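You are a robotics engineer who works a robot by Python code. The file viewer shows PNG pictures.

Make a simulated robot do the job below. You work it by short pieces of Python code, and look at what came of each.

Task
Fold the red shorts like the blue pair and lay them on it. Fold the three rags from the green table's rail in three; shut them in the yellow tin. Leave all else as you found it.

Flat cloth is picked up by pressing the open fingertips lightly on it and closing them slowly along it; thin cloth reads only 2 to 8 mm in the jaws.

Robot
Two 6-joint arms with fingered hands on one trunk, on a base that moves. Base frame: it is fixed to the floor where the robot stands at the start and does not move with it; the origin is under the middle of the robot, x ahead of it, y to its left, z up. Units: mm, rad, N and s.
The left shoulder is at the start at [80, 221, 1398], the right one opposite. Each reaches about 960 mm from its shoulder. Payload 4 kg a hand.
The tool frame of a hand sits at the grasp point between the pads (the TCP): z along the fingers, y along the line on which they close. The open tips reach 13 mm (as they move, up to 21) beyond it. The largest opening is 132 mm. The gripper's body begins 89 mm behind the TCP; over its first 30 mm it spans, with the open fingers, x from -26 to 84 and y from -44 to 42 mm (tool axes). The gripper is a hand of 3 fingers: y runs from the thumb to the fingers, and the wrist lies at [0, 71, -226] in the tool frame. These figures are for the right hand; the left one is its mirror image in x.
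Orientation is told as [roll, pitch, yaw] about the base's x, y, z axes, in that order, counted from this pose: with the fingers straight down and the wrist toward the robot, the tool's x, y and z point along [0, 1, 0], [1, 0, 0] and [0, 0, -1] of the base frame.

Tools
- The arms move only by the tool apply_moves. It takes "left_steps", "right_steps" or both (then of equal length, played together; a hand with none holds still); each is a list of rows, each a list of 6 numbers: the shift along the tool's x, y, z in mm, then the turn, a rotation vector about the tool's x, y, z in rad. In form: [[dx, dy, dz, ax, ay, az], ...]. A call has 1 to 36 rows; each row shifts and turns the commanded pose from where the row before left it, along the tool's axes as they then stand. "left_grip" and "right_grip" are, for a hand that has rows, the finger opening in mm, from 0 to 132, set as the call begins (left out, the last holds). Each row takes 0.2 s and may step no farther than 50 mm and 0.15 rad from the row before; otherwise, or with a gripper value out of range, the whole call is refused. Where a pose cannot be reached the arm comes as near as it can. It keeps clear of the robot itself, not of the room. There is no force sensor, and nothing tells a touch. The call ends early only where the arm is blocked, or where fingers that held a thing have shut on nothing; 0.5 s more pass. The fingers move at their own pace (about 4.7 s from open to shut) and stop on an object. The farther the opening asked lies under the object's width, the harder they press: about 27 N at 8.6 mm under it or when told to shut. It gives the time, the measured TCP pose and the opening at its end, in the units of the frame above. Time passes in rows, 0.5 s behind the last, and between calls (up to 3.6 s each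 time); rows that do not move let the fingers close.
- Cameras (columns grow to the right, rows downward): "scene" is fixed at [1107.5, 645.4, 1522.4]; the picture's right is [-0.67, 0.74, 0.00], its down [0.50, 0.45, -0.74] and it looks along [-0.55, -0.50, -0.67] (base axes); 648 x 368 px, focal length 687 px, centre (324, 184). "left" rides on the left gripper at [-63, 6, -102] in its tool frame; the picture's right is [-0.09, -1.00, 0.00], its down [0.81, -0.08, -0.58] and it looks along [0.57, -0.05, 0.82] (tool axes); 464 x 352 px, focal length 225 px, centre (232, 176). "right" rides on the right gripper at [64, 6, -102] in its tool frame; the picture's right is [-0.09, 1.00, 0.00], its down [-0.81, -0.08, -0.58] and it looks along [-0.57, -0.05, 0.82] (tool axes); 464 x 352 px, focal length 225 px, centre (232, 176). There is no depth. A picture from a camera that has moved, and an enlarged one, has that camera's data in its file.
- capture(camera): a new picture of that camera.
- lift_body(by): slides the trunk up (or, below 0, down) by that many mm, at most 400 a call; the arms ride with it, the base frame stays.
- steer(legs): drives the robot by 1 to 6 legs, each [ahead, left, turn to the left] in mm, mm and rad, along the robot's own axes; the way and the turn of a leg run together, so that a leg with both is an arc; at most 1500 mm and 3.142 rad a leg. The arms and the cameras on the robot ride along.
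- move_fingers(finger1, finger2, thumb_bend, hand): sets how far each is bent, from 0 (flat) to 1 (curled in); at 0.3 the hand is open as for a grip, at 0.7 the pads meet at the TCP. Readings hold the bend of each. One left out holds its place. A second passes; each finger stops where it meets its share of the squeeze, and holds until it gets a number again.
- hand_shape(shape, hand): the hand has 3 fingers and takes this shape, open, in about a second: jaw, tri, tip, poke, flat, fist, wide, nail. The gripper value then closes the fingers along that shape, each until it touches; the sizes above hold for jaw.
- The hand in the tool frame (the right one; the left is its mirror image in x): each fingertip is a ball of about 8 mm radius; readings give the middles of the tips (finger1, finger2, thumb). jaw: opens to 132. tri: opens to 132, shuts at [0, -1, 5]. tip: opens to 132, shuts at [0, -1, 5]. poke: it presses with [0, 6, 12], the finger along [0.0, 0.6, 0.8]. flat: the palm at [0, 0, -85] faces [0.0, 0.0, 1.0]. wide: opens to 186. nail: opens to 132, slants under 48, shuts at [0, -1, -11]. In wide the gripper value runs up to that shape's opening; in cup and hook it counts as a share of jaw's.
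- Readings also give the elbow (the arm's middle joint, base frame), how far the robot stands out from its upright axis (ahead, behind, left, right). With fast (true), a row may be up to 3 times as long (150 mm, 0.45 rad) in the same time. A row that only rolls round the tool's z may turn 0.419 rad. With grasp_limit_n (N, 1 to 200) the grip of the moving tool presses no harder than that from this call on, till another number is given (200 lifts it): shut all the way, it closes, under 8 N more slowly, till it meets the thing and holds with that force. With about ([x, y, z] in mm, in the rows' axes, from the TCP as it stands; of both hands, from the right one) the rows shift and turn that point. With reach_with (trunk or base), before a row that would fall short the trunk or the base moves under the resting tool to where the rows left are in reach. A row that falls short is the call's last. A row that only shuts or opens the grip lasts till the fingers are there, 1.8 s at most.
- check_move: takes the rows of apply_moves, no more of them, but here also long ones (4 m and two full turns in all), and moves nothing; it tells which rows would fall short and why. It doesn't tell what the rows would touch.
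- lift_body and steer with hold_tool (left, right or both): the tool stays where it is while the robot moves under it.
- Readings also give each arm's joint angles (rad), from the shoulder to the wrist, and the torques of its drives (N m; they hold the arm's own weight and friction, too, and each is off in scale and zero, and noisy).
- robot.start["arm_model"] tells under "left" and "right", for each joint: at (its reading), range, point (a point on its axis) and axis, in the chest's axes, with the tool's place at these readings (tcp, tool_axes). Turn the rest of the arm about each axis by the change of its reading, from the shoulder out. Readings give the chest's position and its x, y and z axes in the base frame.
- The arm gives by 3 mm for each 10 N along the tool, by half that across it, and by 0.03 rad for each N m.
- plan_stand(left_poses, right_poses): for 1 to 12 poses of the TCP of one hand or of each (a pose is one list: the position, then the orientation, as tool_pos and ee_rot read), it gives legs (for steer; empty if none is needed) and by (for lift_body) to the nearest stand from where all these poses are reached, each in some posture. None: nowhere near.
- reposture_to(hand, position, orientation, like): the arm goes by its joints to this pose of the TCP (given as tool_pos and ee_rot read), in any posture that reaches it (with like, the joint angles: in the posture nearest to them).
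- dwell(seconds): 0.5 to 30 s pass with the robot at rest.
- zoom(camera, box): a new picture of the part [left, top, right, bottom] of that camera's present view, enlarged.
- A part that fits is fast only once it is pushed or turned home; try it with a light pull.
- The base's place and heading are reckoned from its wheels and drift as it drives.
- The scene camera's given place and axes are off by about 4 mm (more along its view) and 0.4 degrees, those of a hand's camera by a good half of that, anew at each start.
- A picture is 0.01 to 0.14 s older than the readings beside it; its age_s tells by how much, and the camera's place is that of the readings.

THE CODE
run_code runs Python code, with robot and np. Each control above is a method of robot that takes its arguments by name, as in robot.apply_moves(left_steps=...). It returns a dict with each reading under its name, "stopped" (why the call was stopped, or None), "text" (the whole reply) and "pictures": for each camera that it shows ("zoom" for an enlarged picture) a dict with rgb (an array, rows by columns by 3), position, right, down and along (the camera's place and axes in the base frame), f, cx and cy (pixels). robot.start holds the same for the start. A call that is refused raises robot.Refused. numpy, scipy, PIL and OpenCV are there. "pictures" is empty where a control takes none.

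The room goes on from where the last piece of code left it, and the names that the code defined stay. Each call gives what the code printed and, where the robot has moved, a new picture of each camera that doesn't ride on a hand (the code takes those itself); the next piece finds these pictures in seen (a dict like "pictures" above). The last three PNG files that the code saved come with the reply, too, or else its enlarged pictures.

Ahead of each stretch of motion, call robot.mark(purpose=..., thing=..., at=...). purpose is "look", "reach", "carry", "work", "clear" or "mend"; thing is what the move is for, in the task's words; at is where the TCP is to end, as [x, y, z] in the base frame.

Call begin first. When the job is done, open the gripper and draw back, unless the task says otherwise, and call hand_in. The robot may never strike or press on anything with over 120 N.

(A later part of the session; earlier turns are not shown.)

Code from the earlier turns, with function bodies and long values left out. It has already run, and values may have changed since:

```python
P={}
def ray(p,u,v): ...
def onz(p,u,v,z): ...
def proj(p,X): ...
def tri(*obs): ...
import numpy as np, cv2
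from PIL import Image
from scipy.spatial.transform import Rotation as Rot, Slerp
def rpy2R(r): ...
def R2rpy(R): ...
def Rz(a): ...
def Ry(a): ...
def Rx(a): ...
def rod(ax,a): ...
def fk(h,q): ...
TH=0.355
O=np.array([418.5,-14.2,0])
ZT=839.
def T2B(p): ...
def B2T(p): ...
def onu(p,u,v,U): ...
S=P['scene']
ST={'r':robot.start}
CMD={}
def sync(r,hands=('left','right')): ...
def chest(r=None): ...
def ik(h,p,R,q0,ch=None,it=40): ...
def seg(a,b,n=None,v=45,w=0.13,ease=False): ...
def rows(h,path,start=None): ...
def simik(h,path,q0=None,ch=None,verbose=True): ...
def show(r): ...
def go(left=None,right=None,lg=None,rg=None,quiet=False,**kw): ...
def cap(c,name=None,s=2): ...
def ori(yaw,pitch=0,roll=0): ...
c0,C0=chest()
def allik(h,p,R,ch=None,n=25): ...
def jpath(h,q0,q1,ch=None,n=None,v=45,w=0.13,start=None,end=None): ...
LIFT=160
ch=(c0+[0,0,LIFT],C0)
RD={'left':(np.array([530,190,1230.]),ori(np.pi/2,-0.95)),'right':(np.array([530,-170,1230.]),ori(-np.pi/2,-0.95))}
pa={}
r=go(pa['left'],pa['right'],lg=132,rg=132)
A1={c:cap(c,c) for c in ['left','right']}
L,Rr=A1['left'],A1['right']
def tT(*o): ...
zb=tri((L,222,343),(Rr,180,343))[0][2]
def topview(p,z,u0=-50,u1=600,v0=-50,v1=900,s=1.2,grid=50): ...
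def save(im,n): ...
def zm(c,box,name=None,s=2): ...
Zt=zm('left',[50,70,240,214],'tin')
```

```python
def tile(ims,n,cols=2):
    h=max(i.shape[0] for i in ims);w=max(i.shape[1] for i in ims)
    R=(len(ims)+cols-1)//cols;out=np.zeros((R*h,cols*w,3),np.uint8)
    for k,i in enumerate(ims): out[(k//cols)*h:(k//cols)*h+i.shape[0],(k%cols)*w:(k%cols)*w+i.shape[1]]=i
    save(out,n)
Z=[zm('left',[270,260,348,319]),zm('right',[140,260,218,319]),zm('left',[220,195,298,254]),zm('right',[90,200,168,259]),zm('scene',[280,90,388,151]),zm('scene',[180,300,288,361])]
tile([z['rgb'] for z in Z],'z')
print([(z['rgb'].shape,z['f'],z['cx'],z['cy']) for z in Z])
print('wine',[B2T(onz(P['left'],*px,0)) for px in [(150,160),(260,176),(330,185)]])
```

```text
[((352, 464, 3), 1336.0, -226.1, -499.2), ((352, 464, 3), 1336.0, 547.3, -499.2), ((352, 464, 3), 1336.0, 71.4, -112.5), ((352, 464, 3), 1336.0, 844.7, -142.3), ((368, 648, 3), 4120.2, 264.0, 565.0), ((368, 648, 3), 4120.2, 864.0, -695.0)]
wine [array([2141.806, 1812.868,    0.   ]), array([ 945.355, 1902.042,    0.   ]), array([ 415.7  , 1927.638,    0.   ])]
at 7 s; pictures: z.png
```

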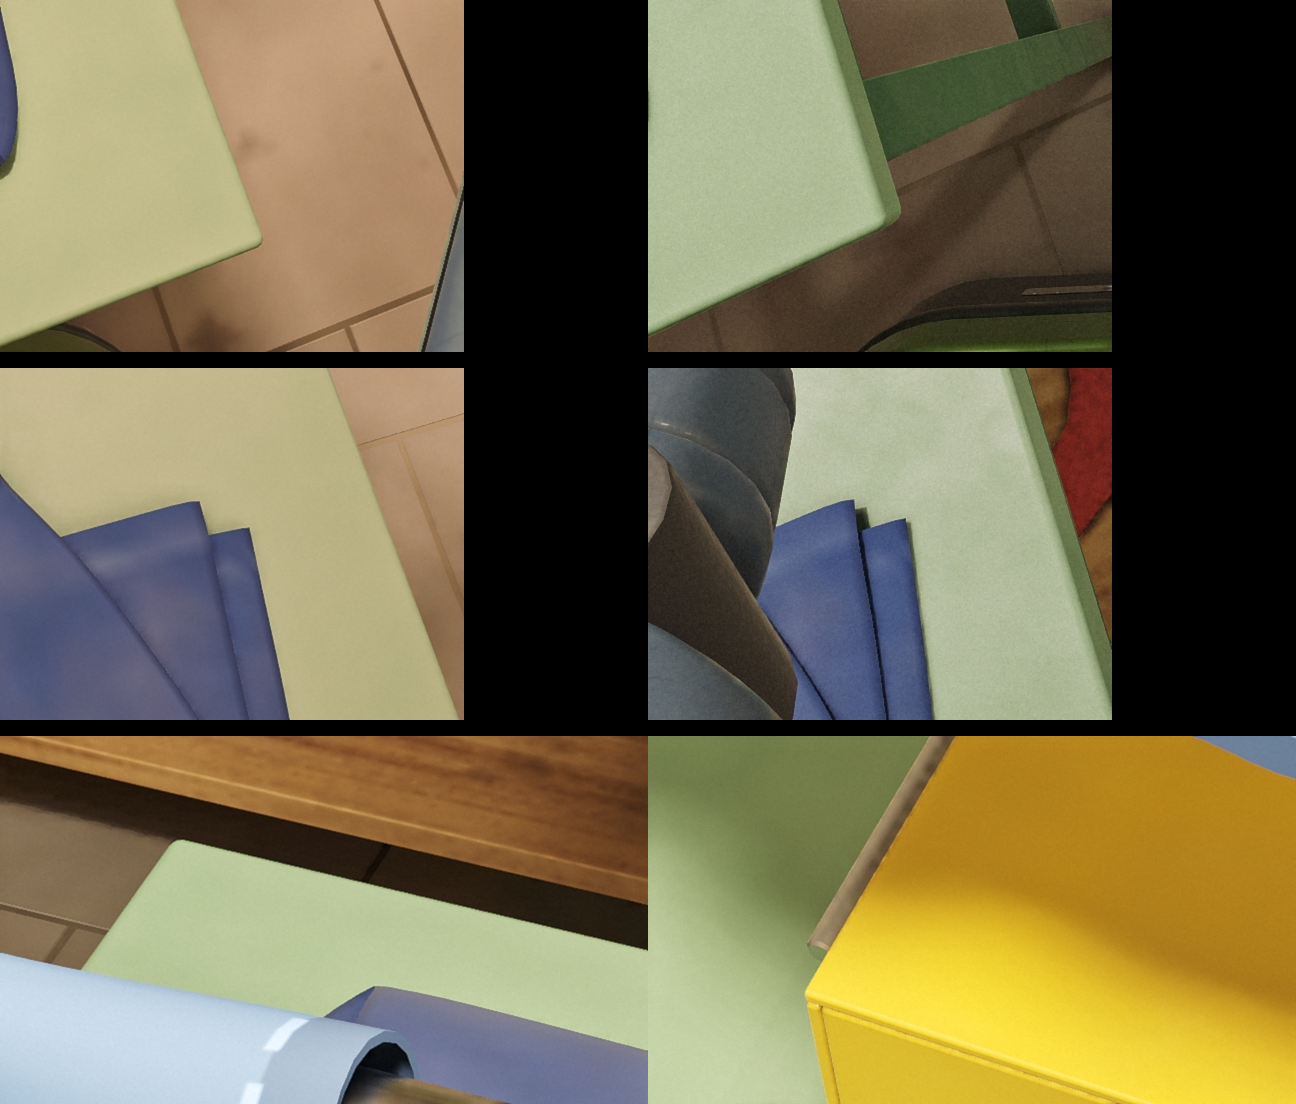

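```python
print('corner LR',tT((Z[0],262,243),(Z[1],885-648,224)))
print('corner LRS',tT((Z[0],262,243),(Z[1],885-648,224),(Z[4],176,838-736)))
print('hem up',tT((Z[2],200,501-368),(Z[3],854-648,500-368)))
print('hem low',tT((Z[2],249,528-368),(Z[3],906-648,519-368)))
print('tin',tT((Z[5],806-648,993-736),(Zt,366,34)))
print('rb first', tT((P['right'],143,60),(Z[2],249,528-368),(Z[3],906-648,519-368)))
for z in [820,825,830]:
    print(z,[B2T(onz(p,u,v,z)).round(1) for p,u,v in [(Z[0],262,243),(Z[0],0,345),(Z[0],175,0),(L,236,88),(Z[4],176,102),(S,648,185),(S,129,360)]])
```

```text
corner LR (array([-19.4,  -2.3, 816.4]), [0.3, 0.3])
corner LRS (array([-18.5,  -3.8, 823.9]), [3.9, 1.1, 3.2])
hem up (array([183.9,  65.5, 823.9]), [0.4, 0.4])
hem low (array([169. ,  49.6, 820.1]), [0.2, 0.2])
tin (array([517.8, 100. , 899.3]), [0.9, 0.9])
rb first (array([168.7,  48.8, 820.8]), [1.4, 1.0, 0.5])
820 [array([-18.6,  -1. , 820. ]), array([-18.3,  99.7, 820. ]), array([ 65.6,  -2.9, 820. ]), array([548.1,  -8.5, 820. ]), array([-25.9,  -9.6, 820. ]), array([-30.3, 548.8, 820. ]), array([528.2, -10. , 820. ])]
825 [array([-17.2,   0.7, 825. ]), array([-16.9, 100.5, 825. ]), array([ 66.3,  -1.2, 825. ]), array([544.1,  -6.7, 825. ]), array([-19.5,  -6.8, 825. ]), array([-23.8, 547.6, 825. ]), array([530.6,  -7.2, 825. ])]
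830 [array([-15.8,   2.4, 830. ]), array([-15.4, 101.2, 830. ]), array([ 66.9,   0.5, 830. ]), array([540.1,  -5. , 830. ]), array([-13.1,  -4.1, 830. ]), array([-17.4, 546.4, 830. ]), array([533.1,  -4.4, 830. ])]
at 7 s; pictures: none, as the robot has not moved
```

```python
O=T2B([-19,-2,0]);ZT=818.;TH=0.356
def drive(u,v,head=0.,**kw):
    x,y,h=ST['r']['robot x, y, heading']
    tg=T2B([u,v,0]);th=TH+head-h
    d=(Rz(-h)@(tg-[x,y,0]))[:2]
    if abs(th)>1e-3:
        V=np.array([[np.sin(th),-(1-np.cos(th))],[1-np.cos(th),np.sin(th)]])/th;d=np.linalg.solve(V,d)
    r=robot.steer(legs=[[float(d[0]),float(d[1]),float(th)]],**kw);ST['r']=r;sync(r)
    x,y,h=r['robot x, y, heading'];print('leg',d,th,'base now',B2T([x,y,0]),h-TH,r['stopped']);return r
robot.mark(purpose='reach',thing='red shorts',at=[float(x) for x in T2B([225,870,1230])])
r=drive(-305,680);show(r)
A2={c:cap(c,c) for c in ['left','right']}
tile([topview(A2['left'],ZT,v0=200,v1=950,s=1.0),topview(A2['right'],ZT,v0=0,v1=900,s=1.0)],'top')
```

```text
leg [-25.635 523.869] 0.352 base now [-297.621  682.93     0.   ] -0.010000000000000009 None
t 11.0 stopped None chest [-114.8, 513.4, 1558.4]
left T [ 231.2  865.6 1231.6] err [0. 0. 0.] rot err [0. 0. 0.] w 131.8 q [ 0.15 -0.17  0.    2.41  0.83 -1.43  1.29]
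right T [ 224.9  504.1 1231.1] err [0. 0. 0.] rot err [0. 0. 0.] w 131.8 q [ 0.09 -0.19  0.    2.42  0.78 -1.4   1.33]
at 11 s; pictures: scene, left.png, right.png, top.png
```

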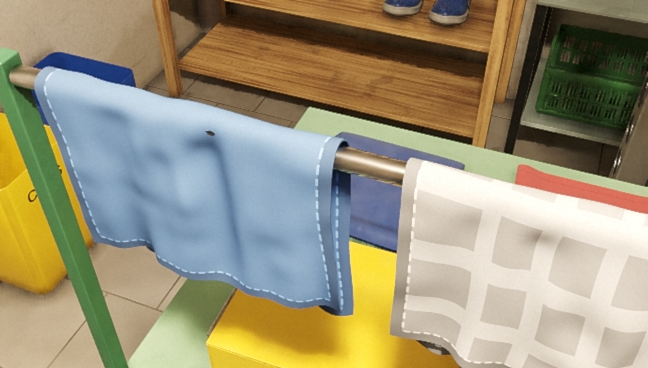

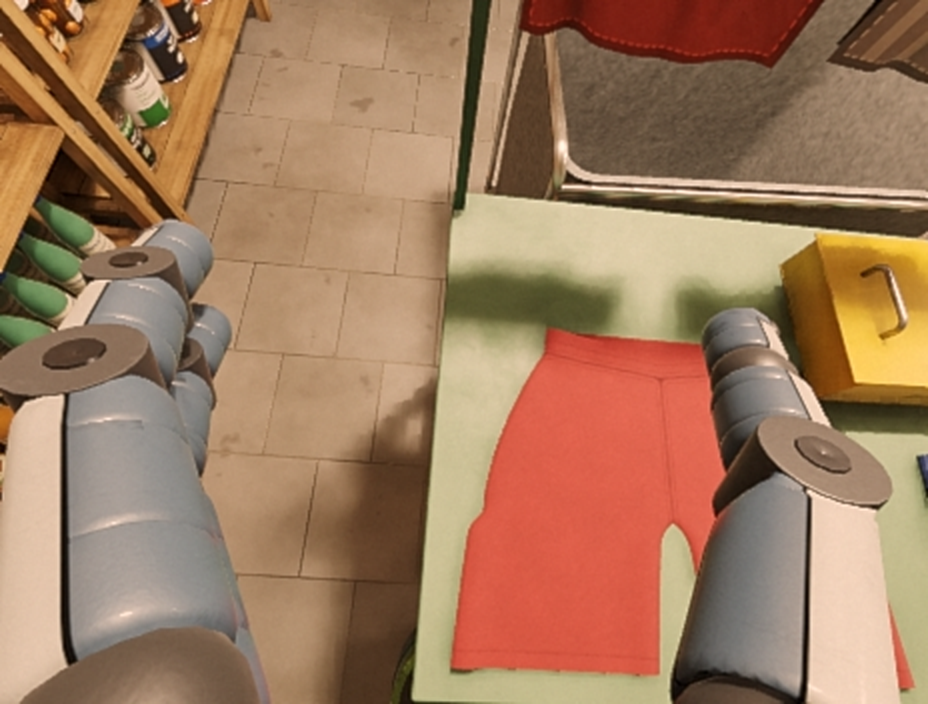

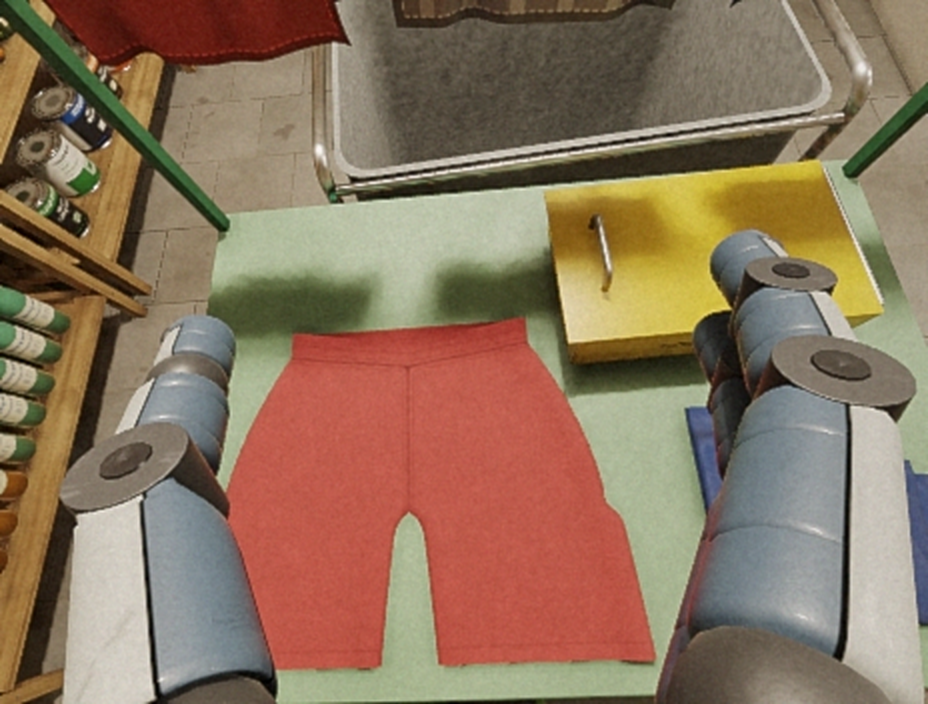

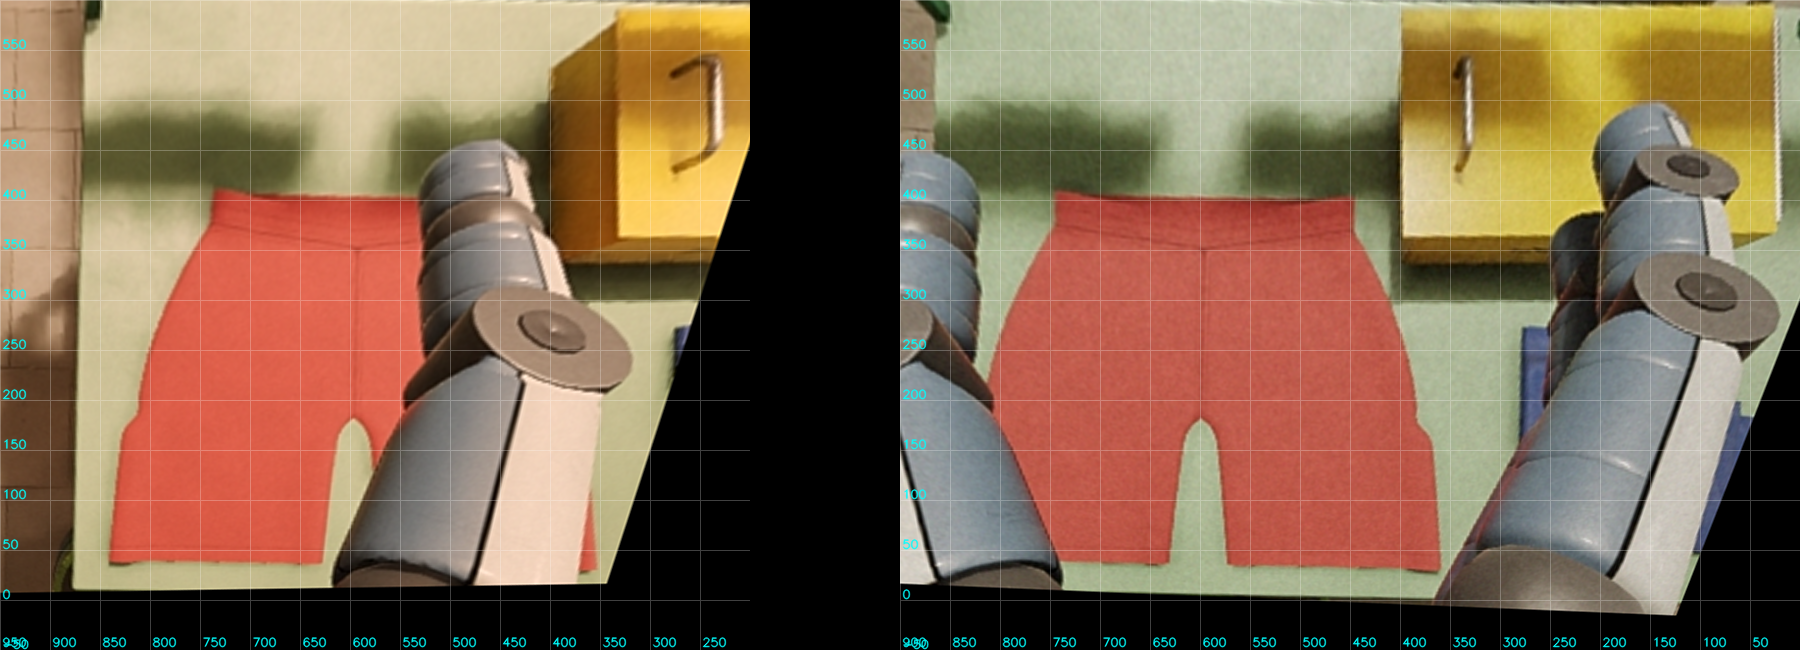

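```python
Z=[zm('left',[245,140,323,199]),zm('right',[120,145,198,204]),zm('left',[296,235,374,294]),zm('right',[165,230,243,289]),zm('left',[200,293,278,352]),zm('left',[280,293,358,352]),zm('right',[165,293,243,352]),zm('right',[270,293,348,352]),zm('right',[230,140,308,199])]
tile([z['rgb'] for z in Z],'z',3)
```

```text
at 11 s; pictures: z.png
```

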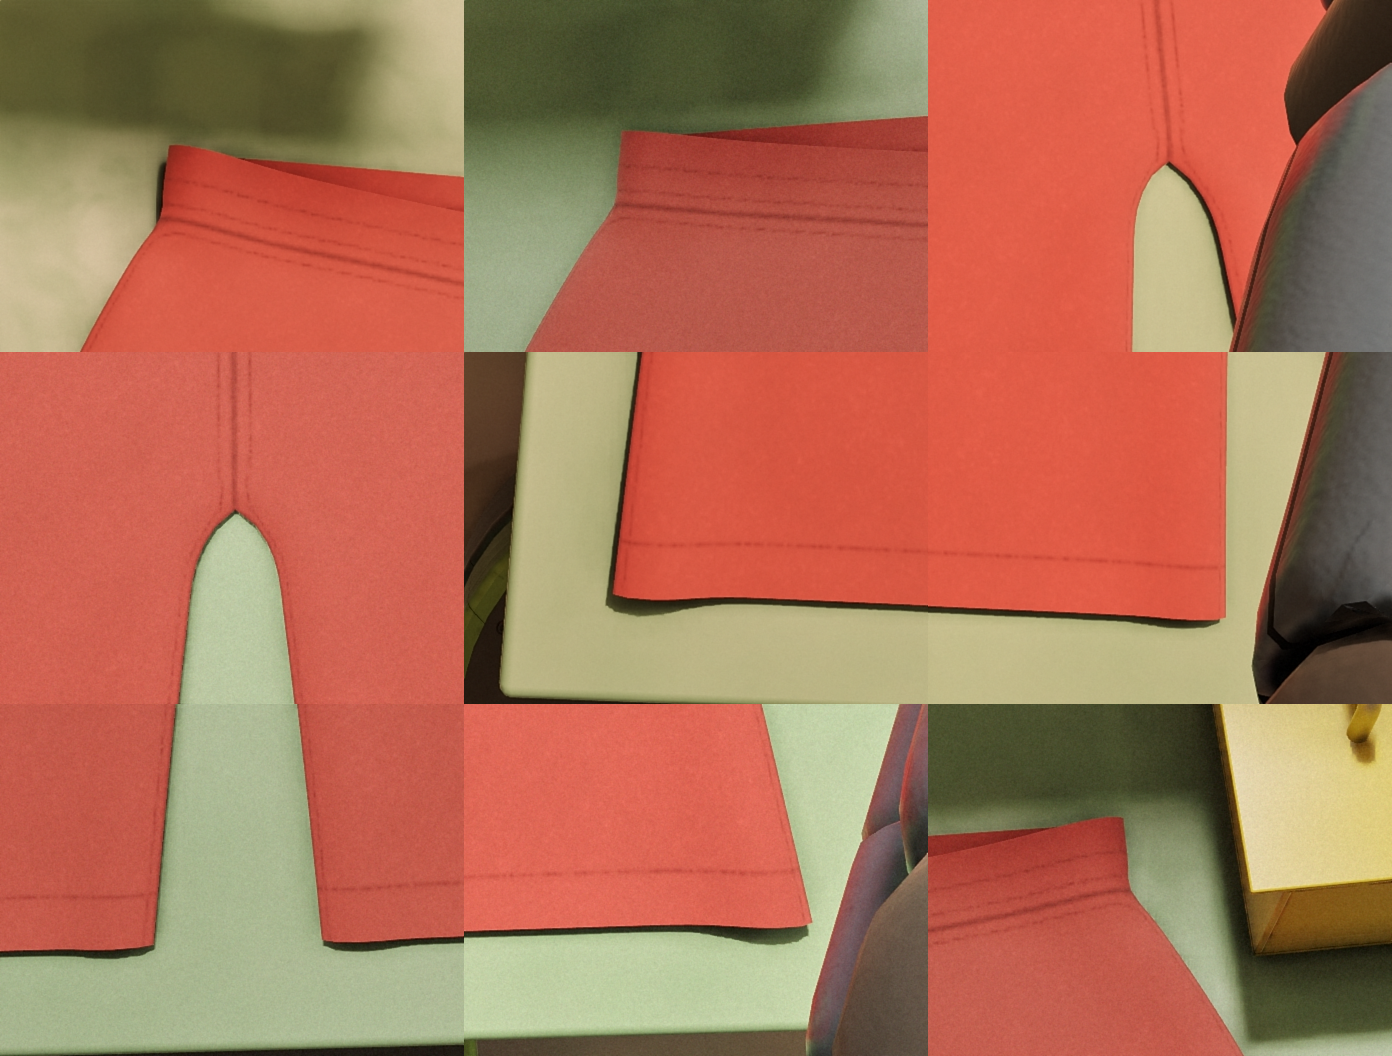

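```python
def zp(k,x,y,cols=3,w=464,h=352): return (Z[k],x-(k%cols)*w,y-(k//cols)*h)
print('waist L',tT(zp(0,169,145),zp(1,623,130)))
print('crotch',tT(zp(2,1165,163),zp(3,235,512)))
print('hem L inner',tT(zp(5,1225,618),zp(6,154,945)))
for n,o,z in [('hem L',zp(4,615,594),826),('hem R',zp(7,812,922),826),('hem R in',zp(6,324,940),826),('waist R',zp(8,1123,818),828),('table NL',zp(4,500,694),818),('edge',zp(7,464,1039),818),('tin NL bottom',zp(8,1253,955),818),('tin NL top',zp(8,1251,891),895)]:
    print(n,B2T(onz(*o,z)).round(1))
L2,R2=A2['left'],A2['right']
Z=[zm('left',[386,105,464,164]),zm('right',[260,88,338,147]),zm('left',[386,150,464,209]),zm('right',[265,130,343,189]),zm('left',[250,0,350,76]),zm('right',[10,0,110,76]),zm('left',[364,0,464,76]),zm('right',[140,0,240,76]),zm('right',[290,0,390,76])]
tile([z['rgb'] for z in Z],'z',3)
```

```text
waist L (array([404.6, 739.1, 829.6]), [0.3, 0.3])
crotch (array([180.2, 598.8, 819.2]), [0.3, 0.3])
hem L inner (array([ 37.5, 629.4, 821.9]), [0.0, 0.0])
hem L [ 41.5 841.2 826. ]
hem R [ 32.8 360.6 826. ]
hem R in [ 37.5 571.3 826. ]
waist R [397.5 446.1 828. ]
table NL [ 11.  876.7 818. ]
edge [  3.4 475.4 818. ]
tin NL bottom [336.6 399.7 818. ]
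tin NL top [336.9 411.6 895. ]
at 11 s; pictures: z.png
```

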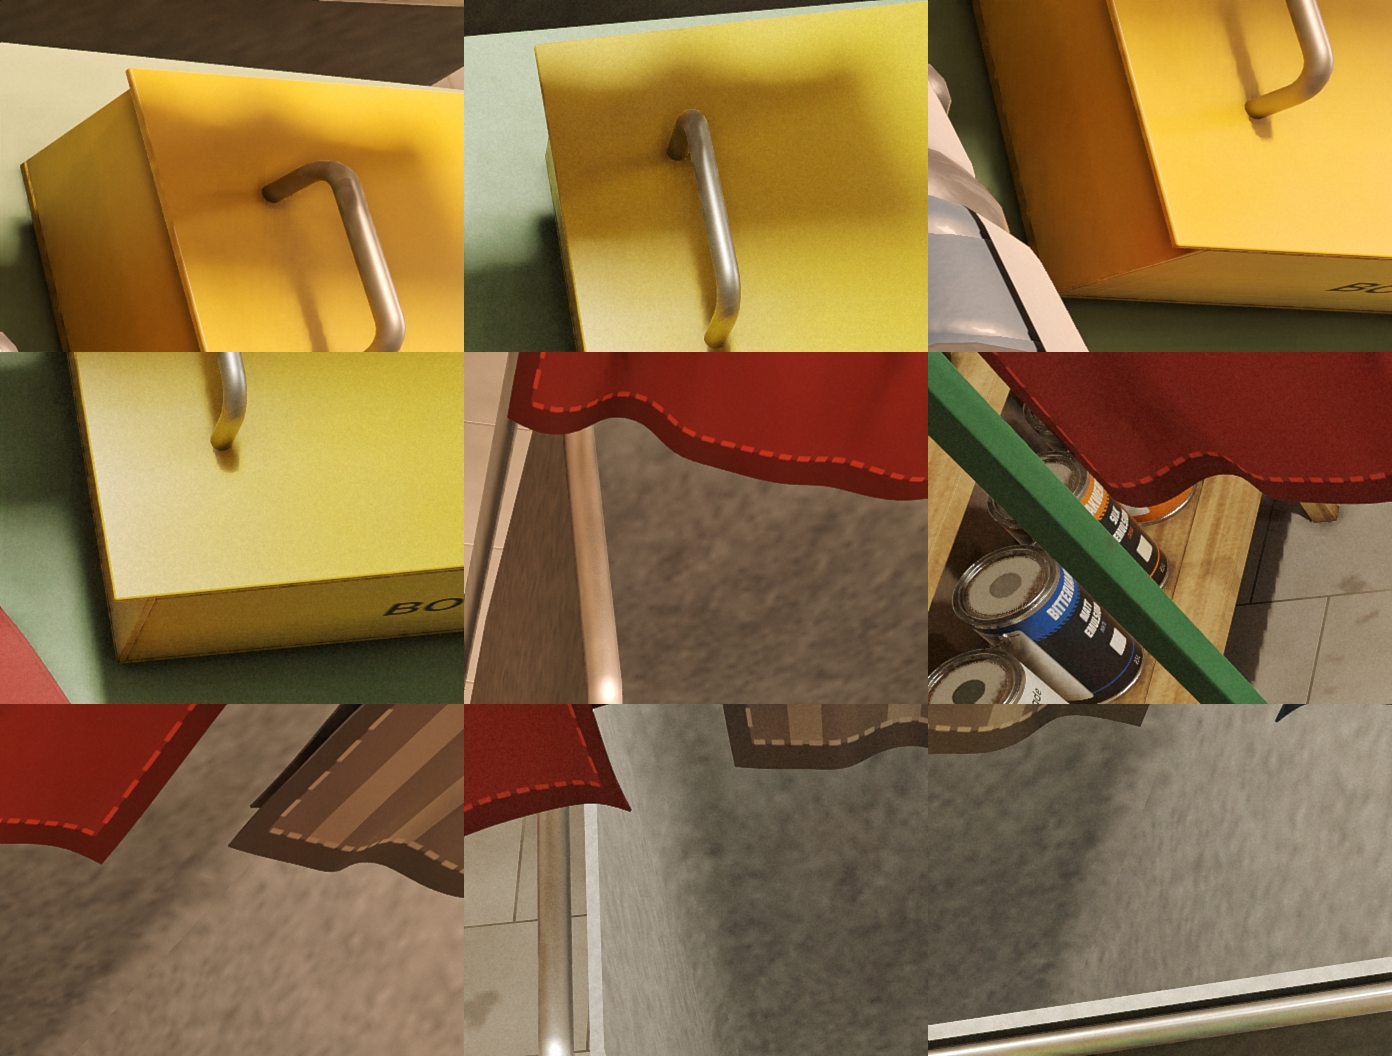

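```python
print('lid FL',tT(zp(0,127,69),zp(1,536,45)))
print('lid NL',tT(zp(2,1175,245),zp(3,114,598)))
print('handle far foot',tT(zp(0,270,194),zp(1,679,153)))
print('handle near foot',tT(zp(2,1255,110),zp(3,221,443)))
print('handle far top',tT(zp(0,338,174),zp(1,694,122)))
print('handle near top',tT(zp(0,390,335),zp(1,728,295)))
print('red rag L',tT(zp(4,508,416),zp(5,1113,505)))
print('red rag R',tT(zp(6,102,864),zp(7,631,811)))
print('white rag L',tT(zp(6,228,846),zp(7,735,766)))
print('white rag R',onu(*zp(8,1142,726),545),'blue L',onu(*zp(8,1276,721),545))
print('posts',tT((L2,229,104),(R2,112,113)),B2T(onz(R2,425,87,ZT)))
print('lid FR',B2T(onz(R2,410,80.5,897)),B2T(onz(R2,441,157,897)))
print('blue',[B2T(onz(L,u,v,z)).round() for u,v,z in [(153,214.5,838),(215,200.5,838),(173,317,835),(271,286,835),(254.5,217.5,826),(261.5,222.5,821)]])
print('blue now',B2T(onz(R2,342.5,204,838)))
for px in [(25,76),(345,158),(400,172),(94,242),(352,313),(391,334)]: print(px,onu(S,*px,560))
```

```text
lid FL (array([530.4, 412.9, 894.9]), [0.2, 0.2])
lid NL (array([336.7, 412.1, 896.3]), [0.0, 0.0])
handle far foot (array([474. , 365.3, 895.6]), [0.6, 0.6])
handle near foot (array([392.7, 365.9, 897.5]), [0.6, 0.6])
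handle far top (array([467.3, 366.5, 923.9]), [0.3, 0.3])
handle near top (array([398.3, 366.1, 923.6]), [1.7, 1.7])
red rag L (array([ 577.1,  821.3, 1072.3]), [2.2, 2.2])
red rag R (array([ 567.6,  591.9, 1067.7]), [0.7, 0.7])
white rag L (array([ 569.1,  549.9, 1078.5]), [0.7, 0.7])
white rag R [ 545.     326.66  1081.282] blue L [ 545.     279.613 1077.414]
posts (array([585.9, 857.8, 817. ]), [1.6, 1.6]) [567.229  -5.15  818.   ]
lid FR [530.57   96.753 897.   ] [337.724  97.719 897.   ]
blue [array([272., 281., 838.]), array([264., 143., 838.]), array([ 67., 283., 835.]), array([ 58.,  82., 835.]), array([202.,  66., 826.]), array([187.,  53., 821.])]
blue now [269.265 285.6   838.   ]
(25, 76) [ 560.      -4.178 1227.139]
(345, 158) [ 560.     261.617 1226.367]
(400, 172) [ 560.     300.173 1226.334]
(94, 242) [ 560.      11.232 1045.037]
(352, 313) [ 560.     271.392 1062.295]
(391, 334) [ 560.     305.971 1051.025]
at 11 s; pictures: none, as the robot has not moved
```

```python
def TP(u,v,z,yaw,pitch=0,roll=0): return (T2B([u,v,z]),Rz(TH)@ori(yaw,pitch,roll))
def caps(h,q,ch):
    c,C=ch;p,R,pts=fk(h,q);W=lambda x:C@x+c
    sx=1 if h=='right' else -1
    t=lambda x,y,z:W(p+R@np.array([sx*x,y,z]))
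    return [(W(pts[1]),W(pts[3]),60),(W(pts[3]),W(pts[5]),52),(W(pts[5]),t(0,10,-140),52),(t(0,0,-140),t(0,0,-90),48),(t(0,0,-90),t(0,0,-10),32),(t(40,6,-125),t(64,6,-105),22)]
def segd(a,b,c,d):
    s=np.linspace(0,1,9)[:,None];A=a+(b-a)*s;B=c+(d-c)*s
    return np.linalg.norm(A[:,None]-B[None],axis=2).min()
def armgap(ql,qr,ch):
    return min(segd(a,b,c,d)-r1-r2 for a,b,r1 in caps('left',ql,ch) for c,d,r2 in caps('right',qr,ch))
def supell(a,e):
    c,s=np.cos(a),np.sin(a);k=(abs(c)**e+abs(s)**e)**(-1/e);return c*k,s*k
QN=[0.1,-0.1,0,2.0,0.8,-1.5,1.4]
def foldtest(cz,pl,pr,yl=0,yr=0,rl=0.2,rr=0.4,verbose=False):
    c,C=chest();ch=(np.array([c[0],c[1],cz]),C)
    Ls=[];Rs=[]
    for a in np.linspace(0,np.pi,9):
        x,z=supell(a,1.5);s=a/np.pi
        Ls.append(TP(372,598+100*x,838+90*z,np.pi/2+yl,pl*min(1,2*s),rl*s))
        Rs.append(TP(70,598+200*x,838+185*z,-np.pi/2+yr,pr*min(1,2*s),rr*s))
    Ql,El=simik('left',Ls,QN,ch,verbose);Qr,Er=simik('right',Rs,QN,ch,verbose)
    return max(El),max(Er),min(armgap(a,b,ch) for a,b in zip(Ql,Qr))
for cz in [1300,1350,1400]:
    for pl,pr in [(0,0),(-0.25,0),(-0.25,-0.25),(-0.35,-0.4)]:
        print(cz,pl,pr,np.round(foldtest(cz,pl,pr),1))
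foldtest(1380,-0.3,-0.2,verbose=True)
```

```text
1300 0 0 [ 17.4  89.8 -37.9]
1300 -0.25 0 [  0.1  89.8 -38.8]
1300 -0.25 -0.25 [  0.1  53.2 -37.9]
1300 -0.35 -0.4 [  0.   60.6 -37.6]
1350 0 0 [ 34.5  73.4 -24.7]
1350 -0.25 0 [  0.1  73.4 -29.6]
1350 -0.25 -0.25 [  0.1  36.8 -29.3]
1350 -0.35 -0.4 [  0.1  36.1 -30.2]
1400 0 0 [54.7 55.1  7. ]
1400 -0.25 0 [16.2 55.1 -3.9]
1400 -0.25 -0.25 [16.2 17.5 -1.6]
1400 -0.35 -0.4 [ 0.5  0.2 -4.2]
left n 9 maxerr 0.2 minmarg [1.26 1.23 0.33 2.17 0.57 1.06] maxstep 0.38 end [-0.61  0.94  0.    0.37  0.36 -0.83  1.88]
right n 9 maxerr 32.3 minmarg [1.12 0.95 0.05 1.68 0.   0.66] maxstep 0.32 end [ 0.7  -0.15  0.    1.86  1.12 -2.01  1.25]
at 11 s; pictures: none, as the robot has not moved
```

```python
def foldtest(cz,pl,pr,yl=0,yr=0,rl=0.15,rr=0.4,dv=0,du=0,dh=0,pm=0,verbose=False):
    c,C=chest();ch=(np.array([c[0],c[1],cz])+Rz(TH)@[du,dv,0],Rz(dh)@C)
    Ls=[];Rs=[]
    for a in np.linspace(0,np.pi,7):
        x,z=supell(a,1.5);s=a/np.pi
        Ls.append(TP(372,598+100*x,838+90*z,np.pi/2+yl,pl*min(1,2*s),rl*s))
        Rs.append(TP(70,598+200*x,838+185*z,-np.pi/2+yr,pr*min(1,2*s)+pm*np.sin(a),rr*s))
    Ql,El=simik('left',Ls,QN,ch,verbose);Qr,Er=simik('right',Rs,QN,ch,verbose)
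    return El.round(),Er.round(),np.round([armgap(a,b,ch) for a,b in zip(Ql,Qr)])
for kw in [dict(cz=1400,pl=-0.35,pr=-0.4),dict(cz=1410,pl=-0.4,pr=-0.3,pm=-0.2),dict(cz=1410,pl=-0.4,pr=-0.3,pm=-0.2,rl=0),dict(cz=1410,pl=-0.4,pr=-0.3,pm=-0.2,rl=0,yl=-0.3,yr=-0.3),dict(cz=1410,pl=-0.4,pr=-0.3,pm=-0.2,rl=0,yl=0.3,yr=-0.3),
           dict(cz=1400,pl=-0.4,pr=-0.3,pm=-0.2,dh=-0.3),dict(cz=1400,pl=-0.3,pr=-0.2,pm=-0.2,dh=-0.4,dv=80,du=-20)]:
    print(kw,*foldtest(**kw))
```

```text
{'cz': 1400, 'pl': -0.35, 'pr': -0.4} [0. 0. 0. 0. 0. 0. 0.] [0. 0. 0. 0. 0. 0. 0.] [ 20.  -7.  24.  77. 138. 189. 202.]
{'cz': 1410, 'pl': -0.4, 'pr': -0.3, 'pm': -0.2} [0. 0. 0. 0. 0. 0. 0.] [0. 0. 0. 0. 0. 0. 7.] [ 25.  -2.  28.  78. 138. 182. 185.]
{'cz': 1410, 'pl': -0.4, 'pr': -0.3, 'pm': -0.2, 'rl': 0} [0. 0. 0. 0. 0. 0. 0.] [0. 0. 0. 0. 0. 0. 7.] [ 25.  -1.  32.  87. 149. 192. 195.]
{'cz': 1410, 'pl': -0.4, 'pr': -0.3, 'pm': -0.2, 'rl': 0, 'yl': -0.3, 'yr': -0.3} [0. 0. 0. 0. 0. 0. 0.] [0. 0. 0. 3. 0. 0. 0.] [ 57.  10.  38.  91. 156. 195. 210.]
{'cz': 1410, 'pl': -0.4, 'pr': -0.3, 'pm': -0.2, 'rl': 0, 'yl': 0.3, 'yr': -0.3} [0. 0. 0. 0. 0. 0. 0.] [0. 0. 0. 3. 0. 0. 0.] [ 12. -12.  26.  79. 138. 184. 210.]
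{'cz': 1400, 'pl': -0.4, 'pr': -0.3, 'pm': -0.2, 'dh': -0.3} [0. 0. 0. 0. 0. 0. 0.] [0. 0. 0. 0. 0. 0. 0.] [-17. -30.  15.  76. 133. 179. 185.]
{'cz': 1400, 'pl': -0.3, 'pr': -0.2, 'pm': -0.2, 'dh': -0.4, 'dv': 80, 'du': -20} [0. 0. 0. 0. 0. 0. 0.] [0. 0. 0. 0. 0. 0. 4.] [ 16.   6.  47. 101. 156. 184. 186.]
at 11 s; pictures: none, as the robot has not moved
```

```python
YL,YR=np.pi/2-0.25,-np.pi/2-0.1
c,C=chest();CZ=1405;ch=(np.array([c[0],c[1],CZ]),C);dz=CZ-c[2]
HL=TP(366,718,868,YL);HR=TP(70,814,868,YR)
def plan2(TL,TR,ch=None,dz=0,n=None,joint=True):
    out={};Qs={}
    for h,T in (('left',TL),('right',TR)):
        q0=ST['r'][h+'_joint angles'];st=(CMD[h][0]+[0,0,dz],CMD[h][1])
        if T is None: T=st
        q1,e,mg=ik(h,*T,q0,ch,it=100)
        if e>1: print(h,'unreachable',e,q1)
        out[h]=(q0,q1,st,T)
    n=n or max(len(jpath(h,o[0],o[1],ch,start=o[2],end=o[3]) if joint else seg(o[2],o[3])) for h,o in out.items())+1
    pa={h:(jpath(h,o[0],o[1],ch,n=n,start=o[2],end=o[3]) if joint else seg(o[2],o[3],n)) for h,o in out.items()}
    return pa['left'],pa['right']
def test2(pl,pr,ch=None):
    ch=ch or chest();n=max(len(pl or []),len(pr or []))
    pl=list(pl or [CMD['left']]);pr=list(pr or [CMD['right']]);pl+=[pl[-1]]*(n-len(pl));pr+=[pr[-1]]*(n-len(pr))
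    Ql,El=simik('left',pl,None,ch);Qr,Er=simik('right',pr,None,ch)
    print('gap',np.round([armgap(a,b,ch) for a,b in zip(Ql,Qr)]))
    return Ql,Qr
pl,pr=plan2(HL,HR,ch,dz,joint=False,n=13)
test2(pl,pr,ch)
Ls=[];Rs=[]
for a in np.linspace(0,np.pi,13):
    x,z=supell(a,1.5);s=a/np.pi
    Ls.append(TP(366,598+100*x,836+88*z,YL+0.5*s,-0.35*s,-0.25*np.sin(2*a)*(a<np.pi/2)+0.15*s*s))
    Rs.append(TP(70,598+200*x,836+185*z,YR+0.2*s,-0.4*min(1,1.6*s),0.4*min(1,3*s)))
Ql,El=simik('left',Ls,QN,ch);Qr,Er=simik('right',Rs,QN,ch);print(El.round(),Er.round(),np.round([armgap(a,b,ch) for a,b in zip(Ql,Qr)]))
```

```text
left n 13 maxerr 0.1 minmarg [1.69 1.04 0.23 2.07 0.35 1.43] maxstep 0.26 end [-0.18  0.71  0.    0.82  0.7  -1.58  1.49]
right n 13 maxerr 0.0 minmarg [1.07 0.95 0.16 2.17 0.62 0.54] maxstep 0.11 end [-0.79  0.07  0.    1.78  0.44 -1.31  2.46]
gap [232. 199. 168. 140. 117. 101.  86.  74.  48.  23.   6.   5.   6.]
left n 13 maxerr 0.1 minmarg [1.24 1.39 0.56 1.94 0.52 0.86] maxstep 0.19 end [-0.63  0.76  0.    0.59  0.28 -0.67  2.14]
right n 13 maxerr 12.6 minmarg [1.1  0.79 0.1  1.63 0.   0.61] maxstep 0.22 end [ 0.76 -0.22  0.    1.82  1.09 -2.01  0.91]
[0. 0. 0. 0. 0. 0. 0. 0. 0. 0. 0. 0. 0.] [ 0.  0.  0.  0.  0.  0.  0.  0.  0.  0.  2. 13. 10.] [ 36.  35.  36.  61.  79.  92. 105. 135. 159. 179. 191. 190. 191.]
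at 11 s; pictures: none, as the robot has not moved
```

```python
CZ=1435;ch=(np.array([c[0],c[1],CZ]),C);dz=CZ-c[2]
HL=TP(366,718,864,YL);HR=TP(70,814,864,YR)
pl,pr=plan2(HL,HR,ch,dz,joint=False,n=14)
test2(pl,pr,ch)
Ls=[];Rs=[]
for a in np.linspace(0,np.pi,13):
    x,z=supell(a,1.5);s=a/np.pi
    Ls.append(TP(366,598+100*x,836+88*z,YL+0.5*s,-0.42*s,-0.25*np.sin(2*a)*(a<np.pi/2)+0.15*s*s))
    Rs.append(TP(70,598+200*x,836+185*z,YR+0.2*s,-0.35*min(1,1.6*s),0.35*min(1,3*s)))
Ql,El=simik('left',Ls,QN,ch);Qr,Er=simik('right',Rs,QN,ch);print(El.round(),Er.round(),np.round([armgap(a,b,ch) for a,b in zip(Ql,Qr)]))
print(simik('left',[TP(366,712,830,YL)],QN,ch))
```

```text
left n 14 maxerr 0.1 minmarg [1.69 1.03 0.23 2.07 0.4  1.48] maxstep 0.32 end [-0.18  0.75  0.    0.64  0.7  -1.48  1.41]
right n 14 maxerr 0.0 minmarg [1.07 0.94 0.16 2.16 0.63 0.59] maxstep 0.10 end [-0.79  0.06  0.    1.69  0.45 -1.22  2.42]
gap [234. 203. 174. 148. 125. 107.  95.  81.  66.  44.  26.  20.  20.  30.]
left n 13 maxerr 638.4 minmarg [1.23 0.71 0.   1.35 0.   0.  ] maxstep 4.26 end [-0.64  1.    0.    0.15  0.33 -0.39 -3.  ]
right n 13 maxerr 1.2 minmarg [1.1  0.79 0.16 1.71 0.   0.65] maxstep 0.21 end [ 0.72 -0.21  0.    1.75  1.   -1.99  0.88]
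[  1. 638. 435. 435. 408. 403. 360. 331. 316. 309. 308. 294. 262.] [0. 0. 0. 0. 0. 0. 0. 0. 0. 0. 0. 1. 0.] [ 88. 259. 163. 178. 157. 135. 162. 169. 184. 200. 199. 189. 178.]
left n 1 maxerr 1.5 minmarg [1.68 1.23 0.12 2.12 0.76 1.79] maxstep 0.00 end [-0.19  0.94  0.    0.16  0.74 -1.25  1.22]
(array([[-0.186,  0.939,  0.   ,  0.159,  0.744, -1.247,  1.216]]), array([1.472]))
at 11 s; pictures: none, as the robot has not moved
```

```python
def mk(purpose,thing,T): robot.mark(purpose=purpose,thing=thing,at=[float(x) for x in T[0]])
def lift(to):
    r=robot.lift_body(by=float(to-chest()[0][2]));ST['r']=r;sync(r);return r
HL=TP(366,718,860,YL);HR=TP(70,814,860,YR)
mk('reach','red shorts',HL)
lift(1420)
pl,pr=plan2(HL,HR,joint=False,n=14)
print(robot.check_move(left_steps=rows('left',pl),right_steps=rows('right',pr))['text'])
r=go(pl,pr,lg=42,rg=42)
print(r['left_fingertips'],r['right_fingertips'],r['left_bend'],r['left_joint torques'],r['right_joint torques'])
A3={c:cap(c,c) for c in ['left','right']}
```

```text
every row is in reach
left fingertips at the last pose, as now bent (base frame): [[500.0, 853.0, 854.0], [476.0, 850.0, 854.0], [503.0, 703.0, 854.0]]
right fingertips at the last pose, as now bent (base frame): [[215.0, 696.0, 854.0], [192.0, 690.0, 854.0], [166.0, 838.0, 855.0]]
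t 17.9 stopped None chest [-112.5, 513.1, 1420.2]
left T [368.  718.1 858.3] err [ 2.   0.1 -1.7] rot err [ 0.    -0.003 -0.001] w 41.3 q [-0.18  0.71  0.    0.75  0.7  -1.52  1.45]
right T [ 72.2 814.2 859.4] err [ 2.2  0.2 -0.6] rot err [ 0.003 -0.002  0.006] w 41.3 q [-0.8   0.06  0.    1.74  0.44 -1.24  2.43]
[[-11.5, 29.3, 5.5], [12.1, 28.8, 5.3], [0.4, -30.2, 4.0]] [[12.2, 29.0, 5.2], [-12.0, 28.1, 4.4], [-0.6, -30.2, 4.5]] [0.57, 0.57, 0.58] [0.09, 18.29, 0.8, 4.76, 0.68, -0.18, 0.08] [-2.8, 11.51, -1.58, 5.62, 0.39, 0.37, -0.2]
at 18 s; pictures: scene, left.png, right.png
```

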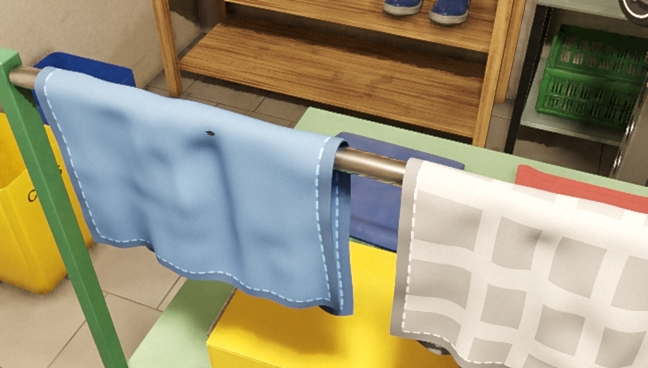

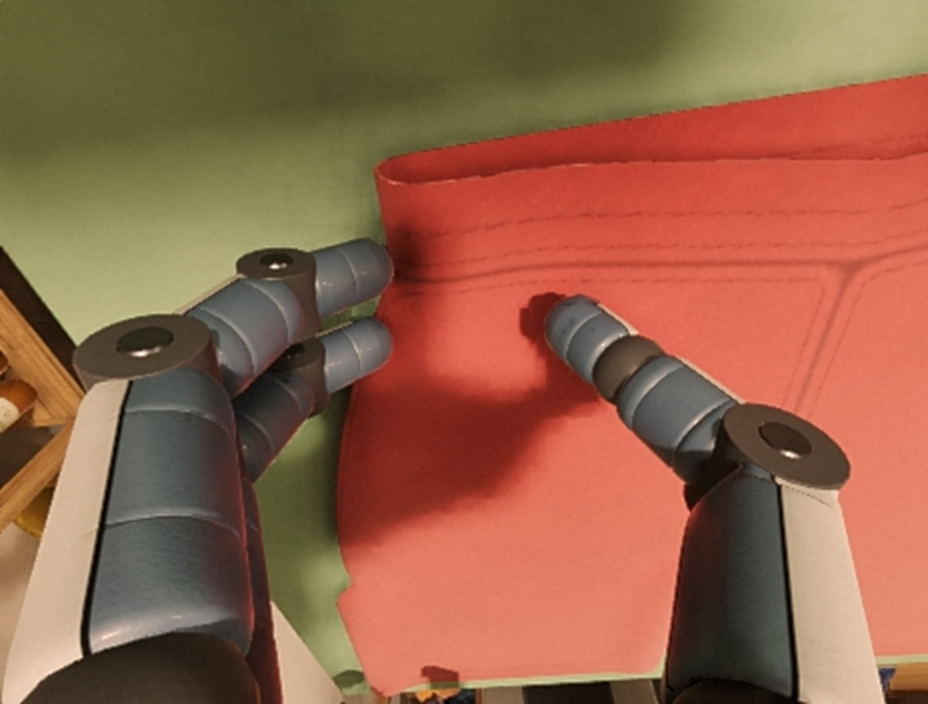

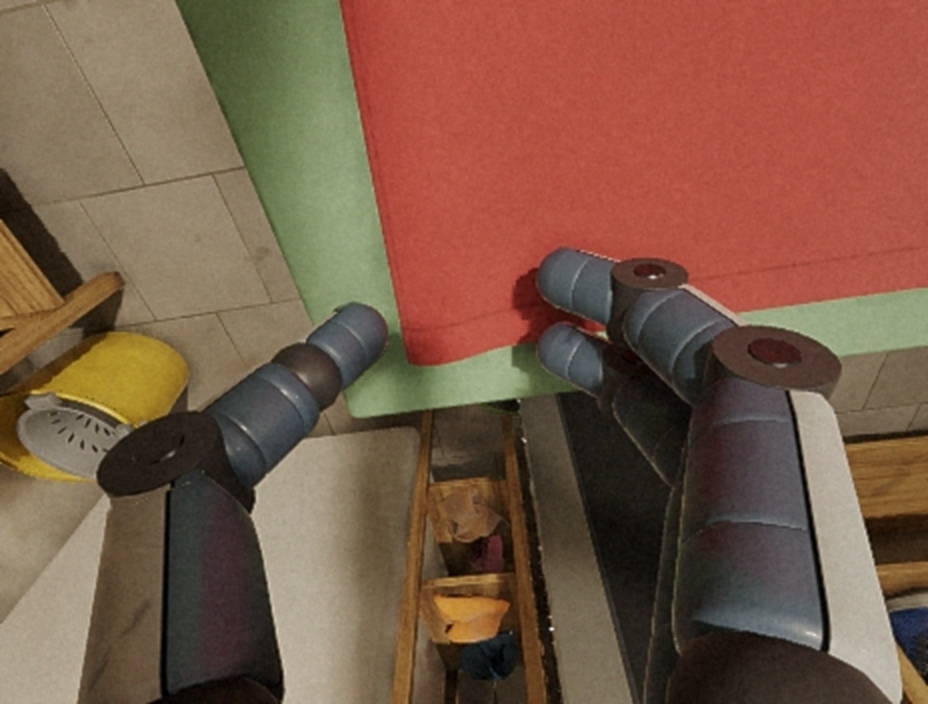

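```python
L3,R3=A3['left'],A3['right']
def unz(box,x,y,k=464/78): return box[0]+x/k,box[1]+y/k
print('waist top corner',tT((L3,190,88),(L2,*unz([245,140],169,145)),(R2,*unz([120,145],623-464,130))))
print('hem corner',tT((R3,205,181),(L2,*unz([200,293],615-464,594-352))))
print('table corner',tT((R3,174.5,209),(L2,*unz([200,293],500-464,696-352))))
print('seam T',tT((L3,424,132),(R2,204,183),(L2,330.5,189.5)))
def tips(h,r=None):
    r=r or ST['r'];p=np.array(r[h+'_tool_pos']);R=rpy2R(r[h+'_ee_rot'])
    return np.array([B2T(p+R@np.array(t)) for t in r[h+'_fingertips']])
print(tips('left'),tips('right'))
print([proj(L3,T2B(t)) for t in tips('left')],[proj(R3,T2B(t)) for t in tips('right')])
tile([topview(L3,824,u0=280,u1=440,v0=640,v1=820,s=4,grid=20),topview(R3,824,u0=0,u1=160,v0=720,v1=900,s=4,grid=20)],'top')
```

```text
waist top corner (array([404. , 738.1, 829.9]), [1.6, 1.1, 0.6])
hem corner (array([ 41.1, 841. , 825.9]), [0.1, 0.1])
table corner (array([ 10.3, 876.9, 817.4]), [0.5, 0.5])
seam T (array([350.5, 594.5, 822.6]), [0.5, 0.5, 0.4])
[[386.383 743.586 852.835]
 [363.397 748.958 852.964]
 [360.085 688.901 854.299]] [[ 81.64  784.153 854.179]
 [ 57.63  787.324 854.908]
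 [ 74.464 844.293 854.959]]
[array([178.709, 135.825]), array([181.339, 173.736]), array([287.5  , 165.759])] [array([286.313, 134.366]), array([283.112, 173.867]), array([178.848, 165.143])]
at 18 s; pictures: top.png
```

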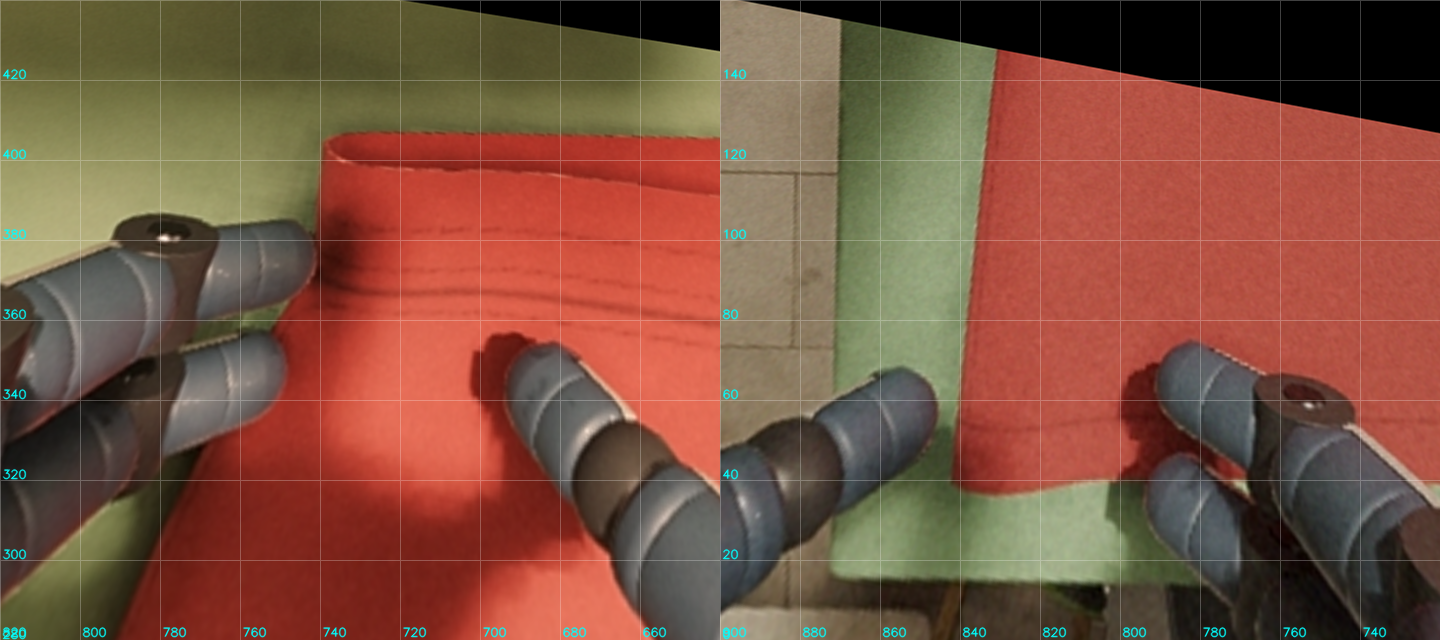

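```python
GL=TP(366,724,833,YL);GR=TP(70,819,832,YR)
mk('reach','red shorts',GL)
def via(h,*Ts,n=None,**kw):
    out=[];a=CMD[h]
    for i,T in enumerate(Ts):
        out+=seg(a,T,n[i] if n else None,**kw);a=T
    return out
r=go(via('left',TP(366,724,843,YL),GL,n=[2,3]),via('right',TP(70,819,842,YR),GR,n=[2,3]))
def det(r=None):
    r=r or ST['r']
    for h in ['left','right']: print(h,'tips',tips(h,r).round(1).tolist(),r[h+'_bend'],'tq',r[h+'_joint torques'])
det()
def both(name='h'):
    A={c:cap(c) for c in ['left','right']}
    tile([cv2.resize(A[c]['rgb'],None,fx=1.6,fy=1.6,interpolation=cv2.INTER_CUBIC) for c in A],name);return A
A4=both()
```

```text
t 19.4 stopped None chest [-114.1, 512.0, 1420.4]
left T [368.  723.5 834.8] err [ 2.  -0.5  1.8] rot err [-0.002 -0.005 -0.003] w 41.7 q [-0.17  0.75  0.    0.6   0.71 -1.45  1.37]
right T [ 72.5 818.9 835.4] err [ 2.5 -0.1  3.4] rot err [-0.001 -0.005  0.004] w 42.1 q [-0.81  0.06  0.    1.66  0.45 -1.18  2.4 ]
left tips [[386.4, 749.0, 829.3], [363.5, 754.4, 829.4], [360.6, 694.8, 830.8]] [0.57, 0.57, 0.57] tq [0.68, 16.96, 0.76, 3.33, 0.28, 0.21, -0.02]
right tips [[81.8, 788.8, 830.3], [57.8, 792.0, 831.0], [74.8, 849.0, 830.8]] [0.57, 0.57, 0.57] tq [-3.24, 8.72, -1.64, 1.96, 0.14, 0.31, -0.28]
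at 19 s; pictures: scene, h.png
```

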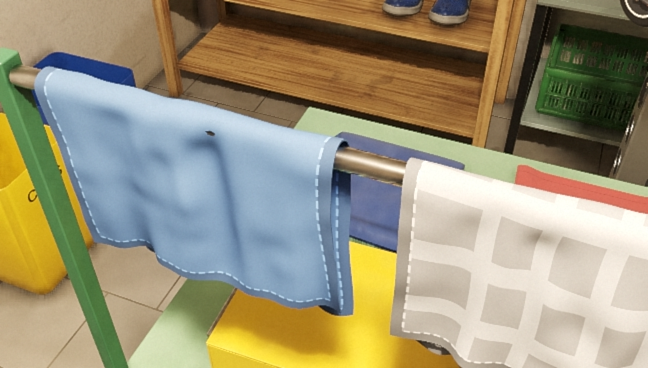

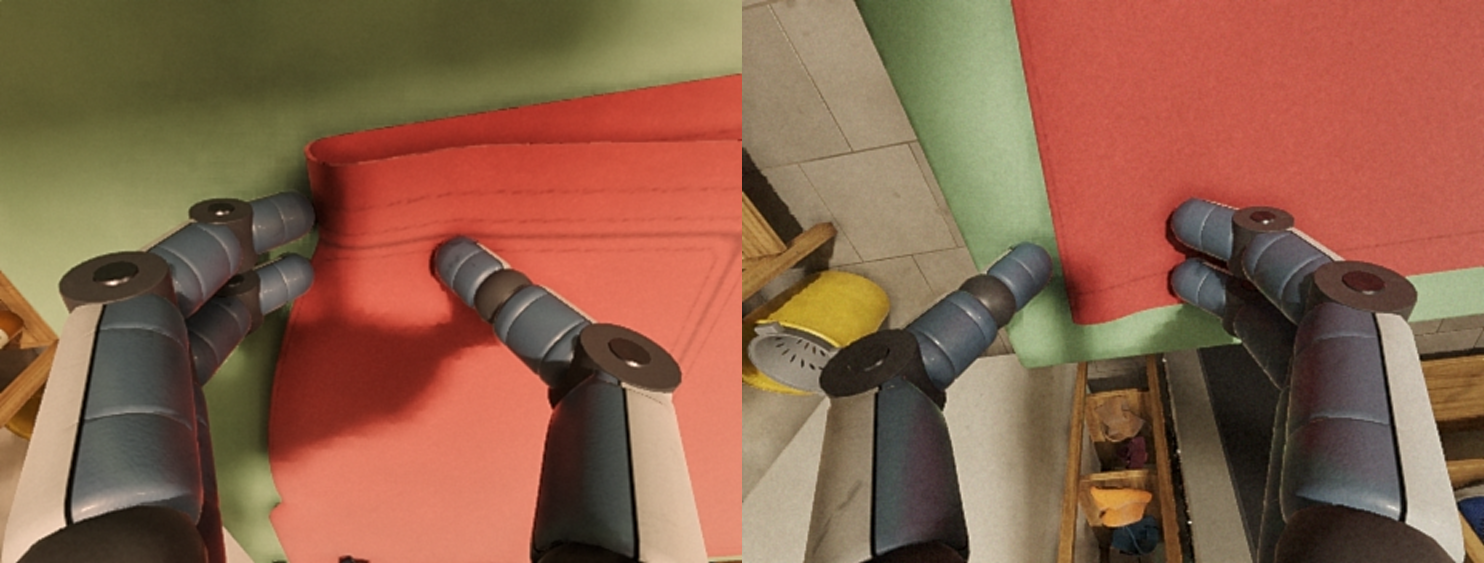

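```python
def shiftT(T,du,dv,dz): return (T[0]+Rz(TH)@[du,dv,dz],T[1])
pl=via('left',TP(366,723,832,YL,0,-0.07),TP(362,708,832.5,YL,0,-0.07),n=[2,7]);pl+=[pl[-1]]
pr=via('right',TP(70,818,831.5,YR,0,-0.07),TP(68.5,803,832,YR,0,-0.07),n=[2,7]);pr+=[pr[-1]]
r=go(pl,pr,lg=0,rg=0);det();A5=both()
```

```text
t 22.0 stopped None chest [-114.7, 512.1, 1420.2]
left T [364.8 708.8 835.1] err [2.8 0.8 2.6] rot err [ 0.005 -0.003 -0.002] w 0.0 q [-0.17  0.74  0.    0.6   0.77 -1.44  1.35]
right T [ 70.8 803.6 835.8] err [2.3 0.6 3.8] rot err [ 0.005 -0.001  0.004] w 0.0 q [-0.8   0.06  0.    1.67  0.4  -1.23  2.42]
left tips [[377.9, 712.4, 828.6], [355.0, 718.7, 828.7], [361.9, 697.0, 831.8]] [0.7, 0.7, 0.69] tq [-1.75, 13.87, 0.21, 2.67, 0.58, 0.05, 0.0]
right tips [[82.4, 797.6, 830.1], [58.4, 800.1, 831.3], [72.1, 815.0, 829.6]] [0.71, 0.71, 0.69] tq [-2.91, 6.19, -1.87, 1.09, 0.09, -0.19, -0.2]
at 22 s; pictures: scene, h.png
```

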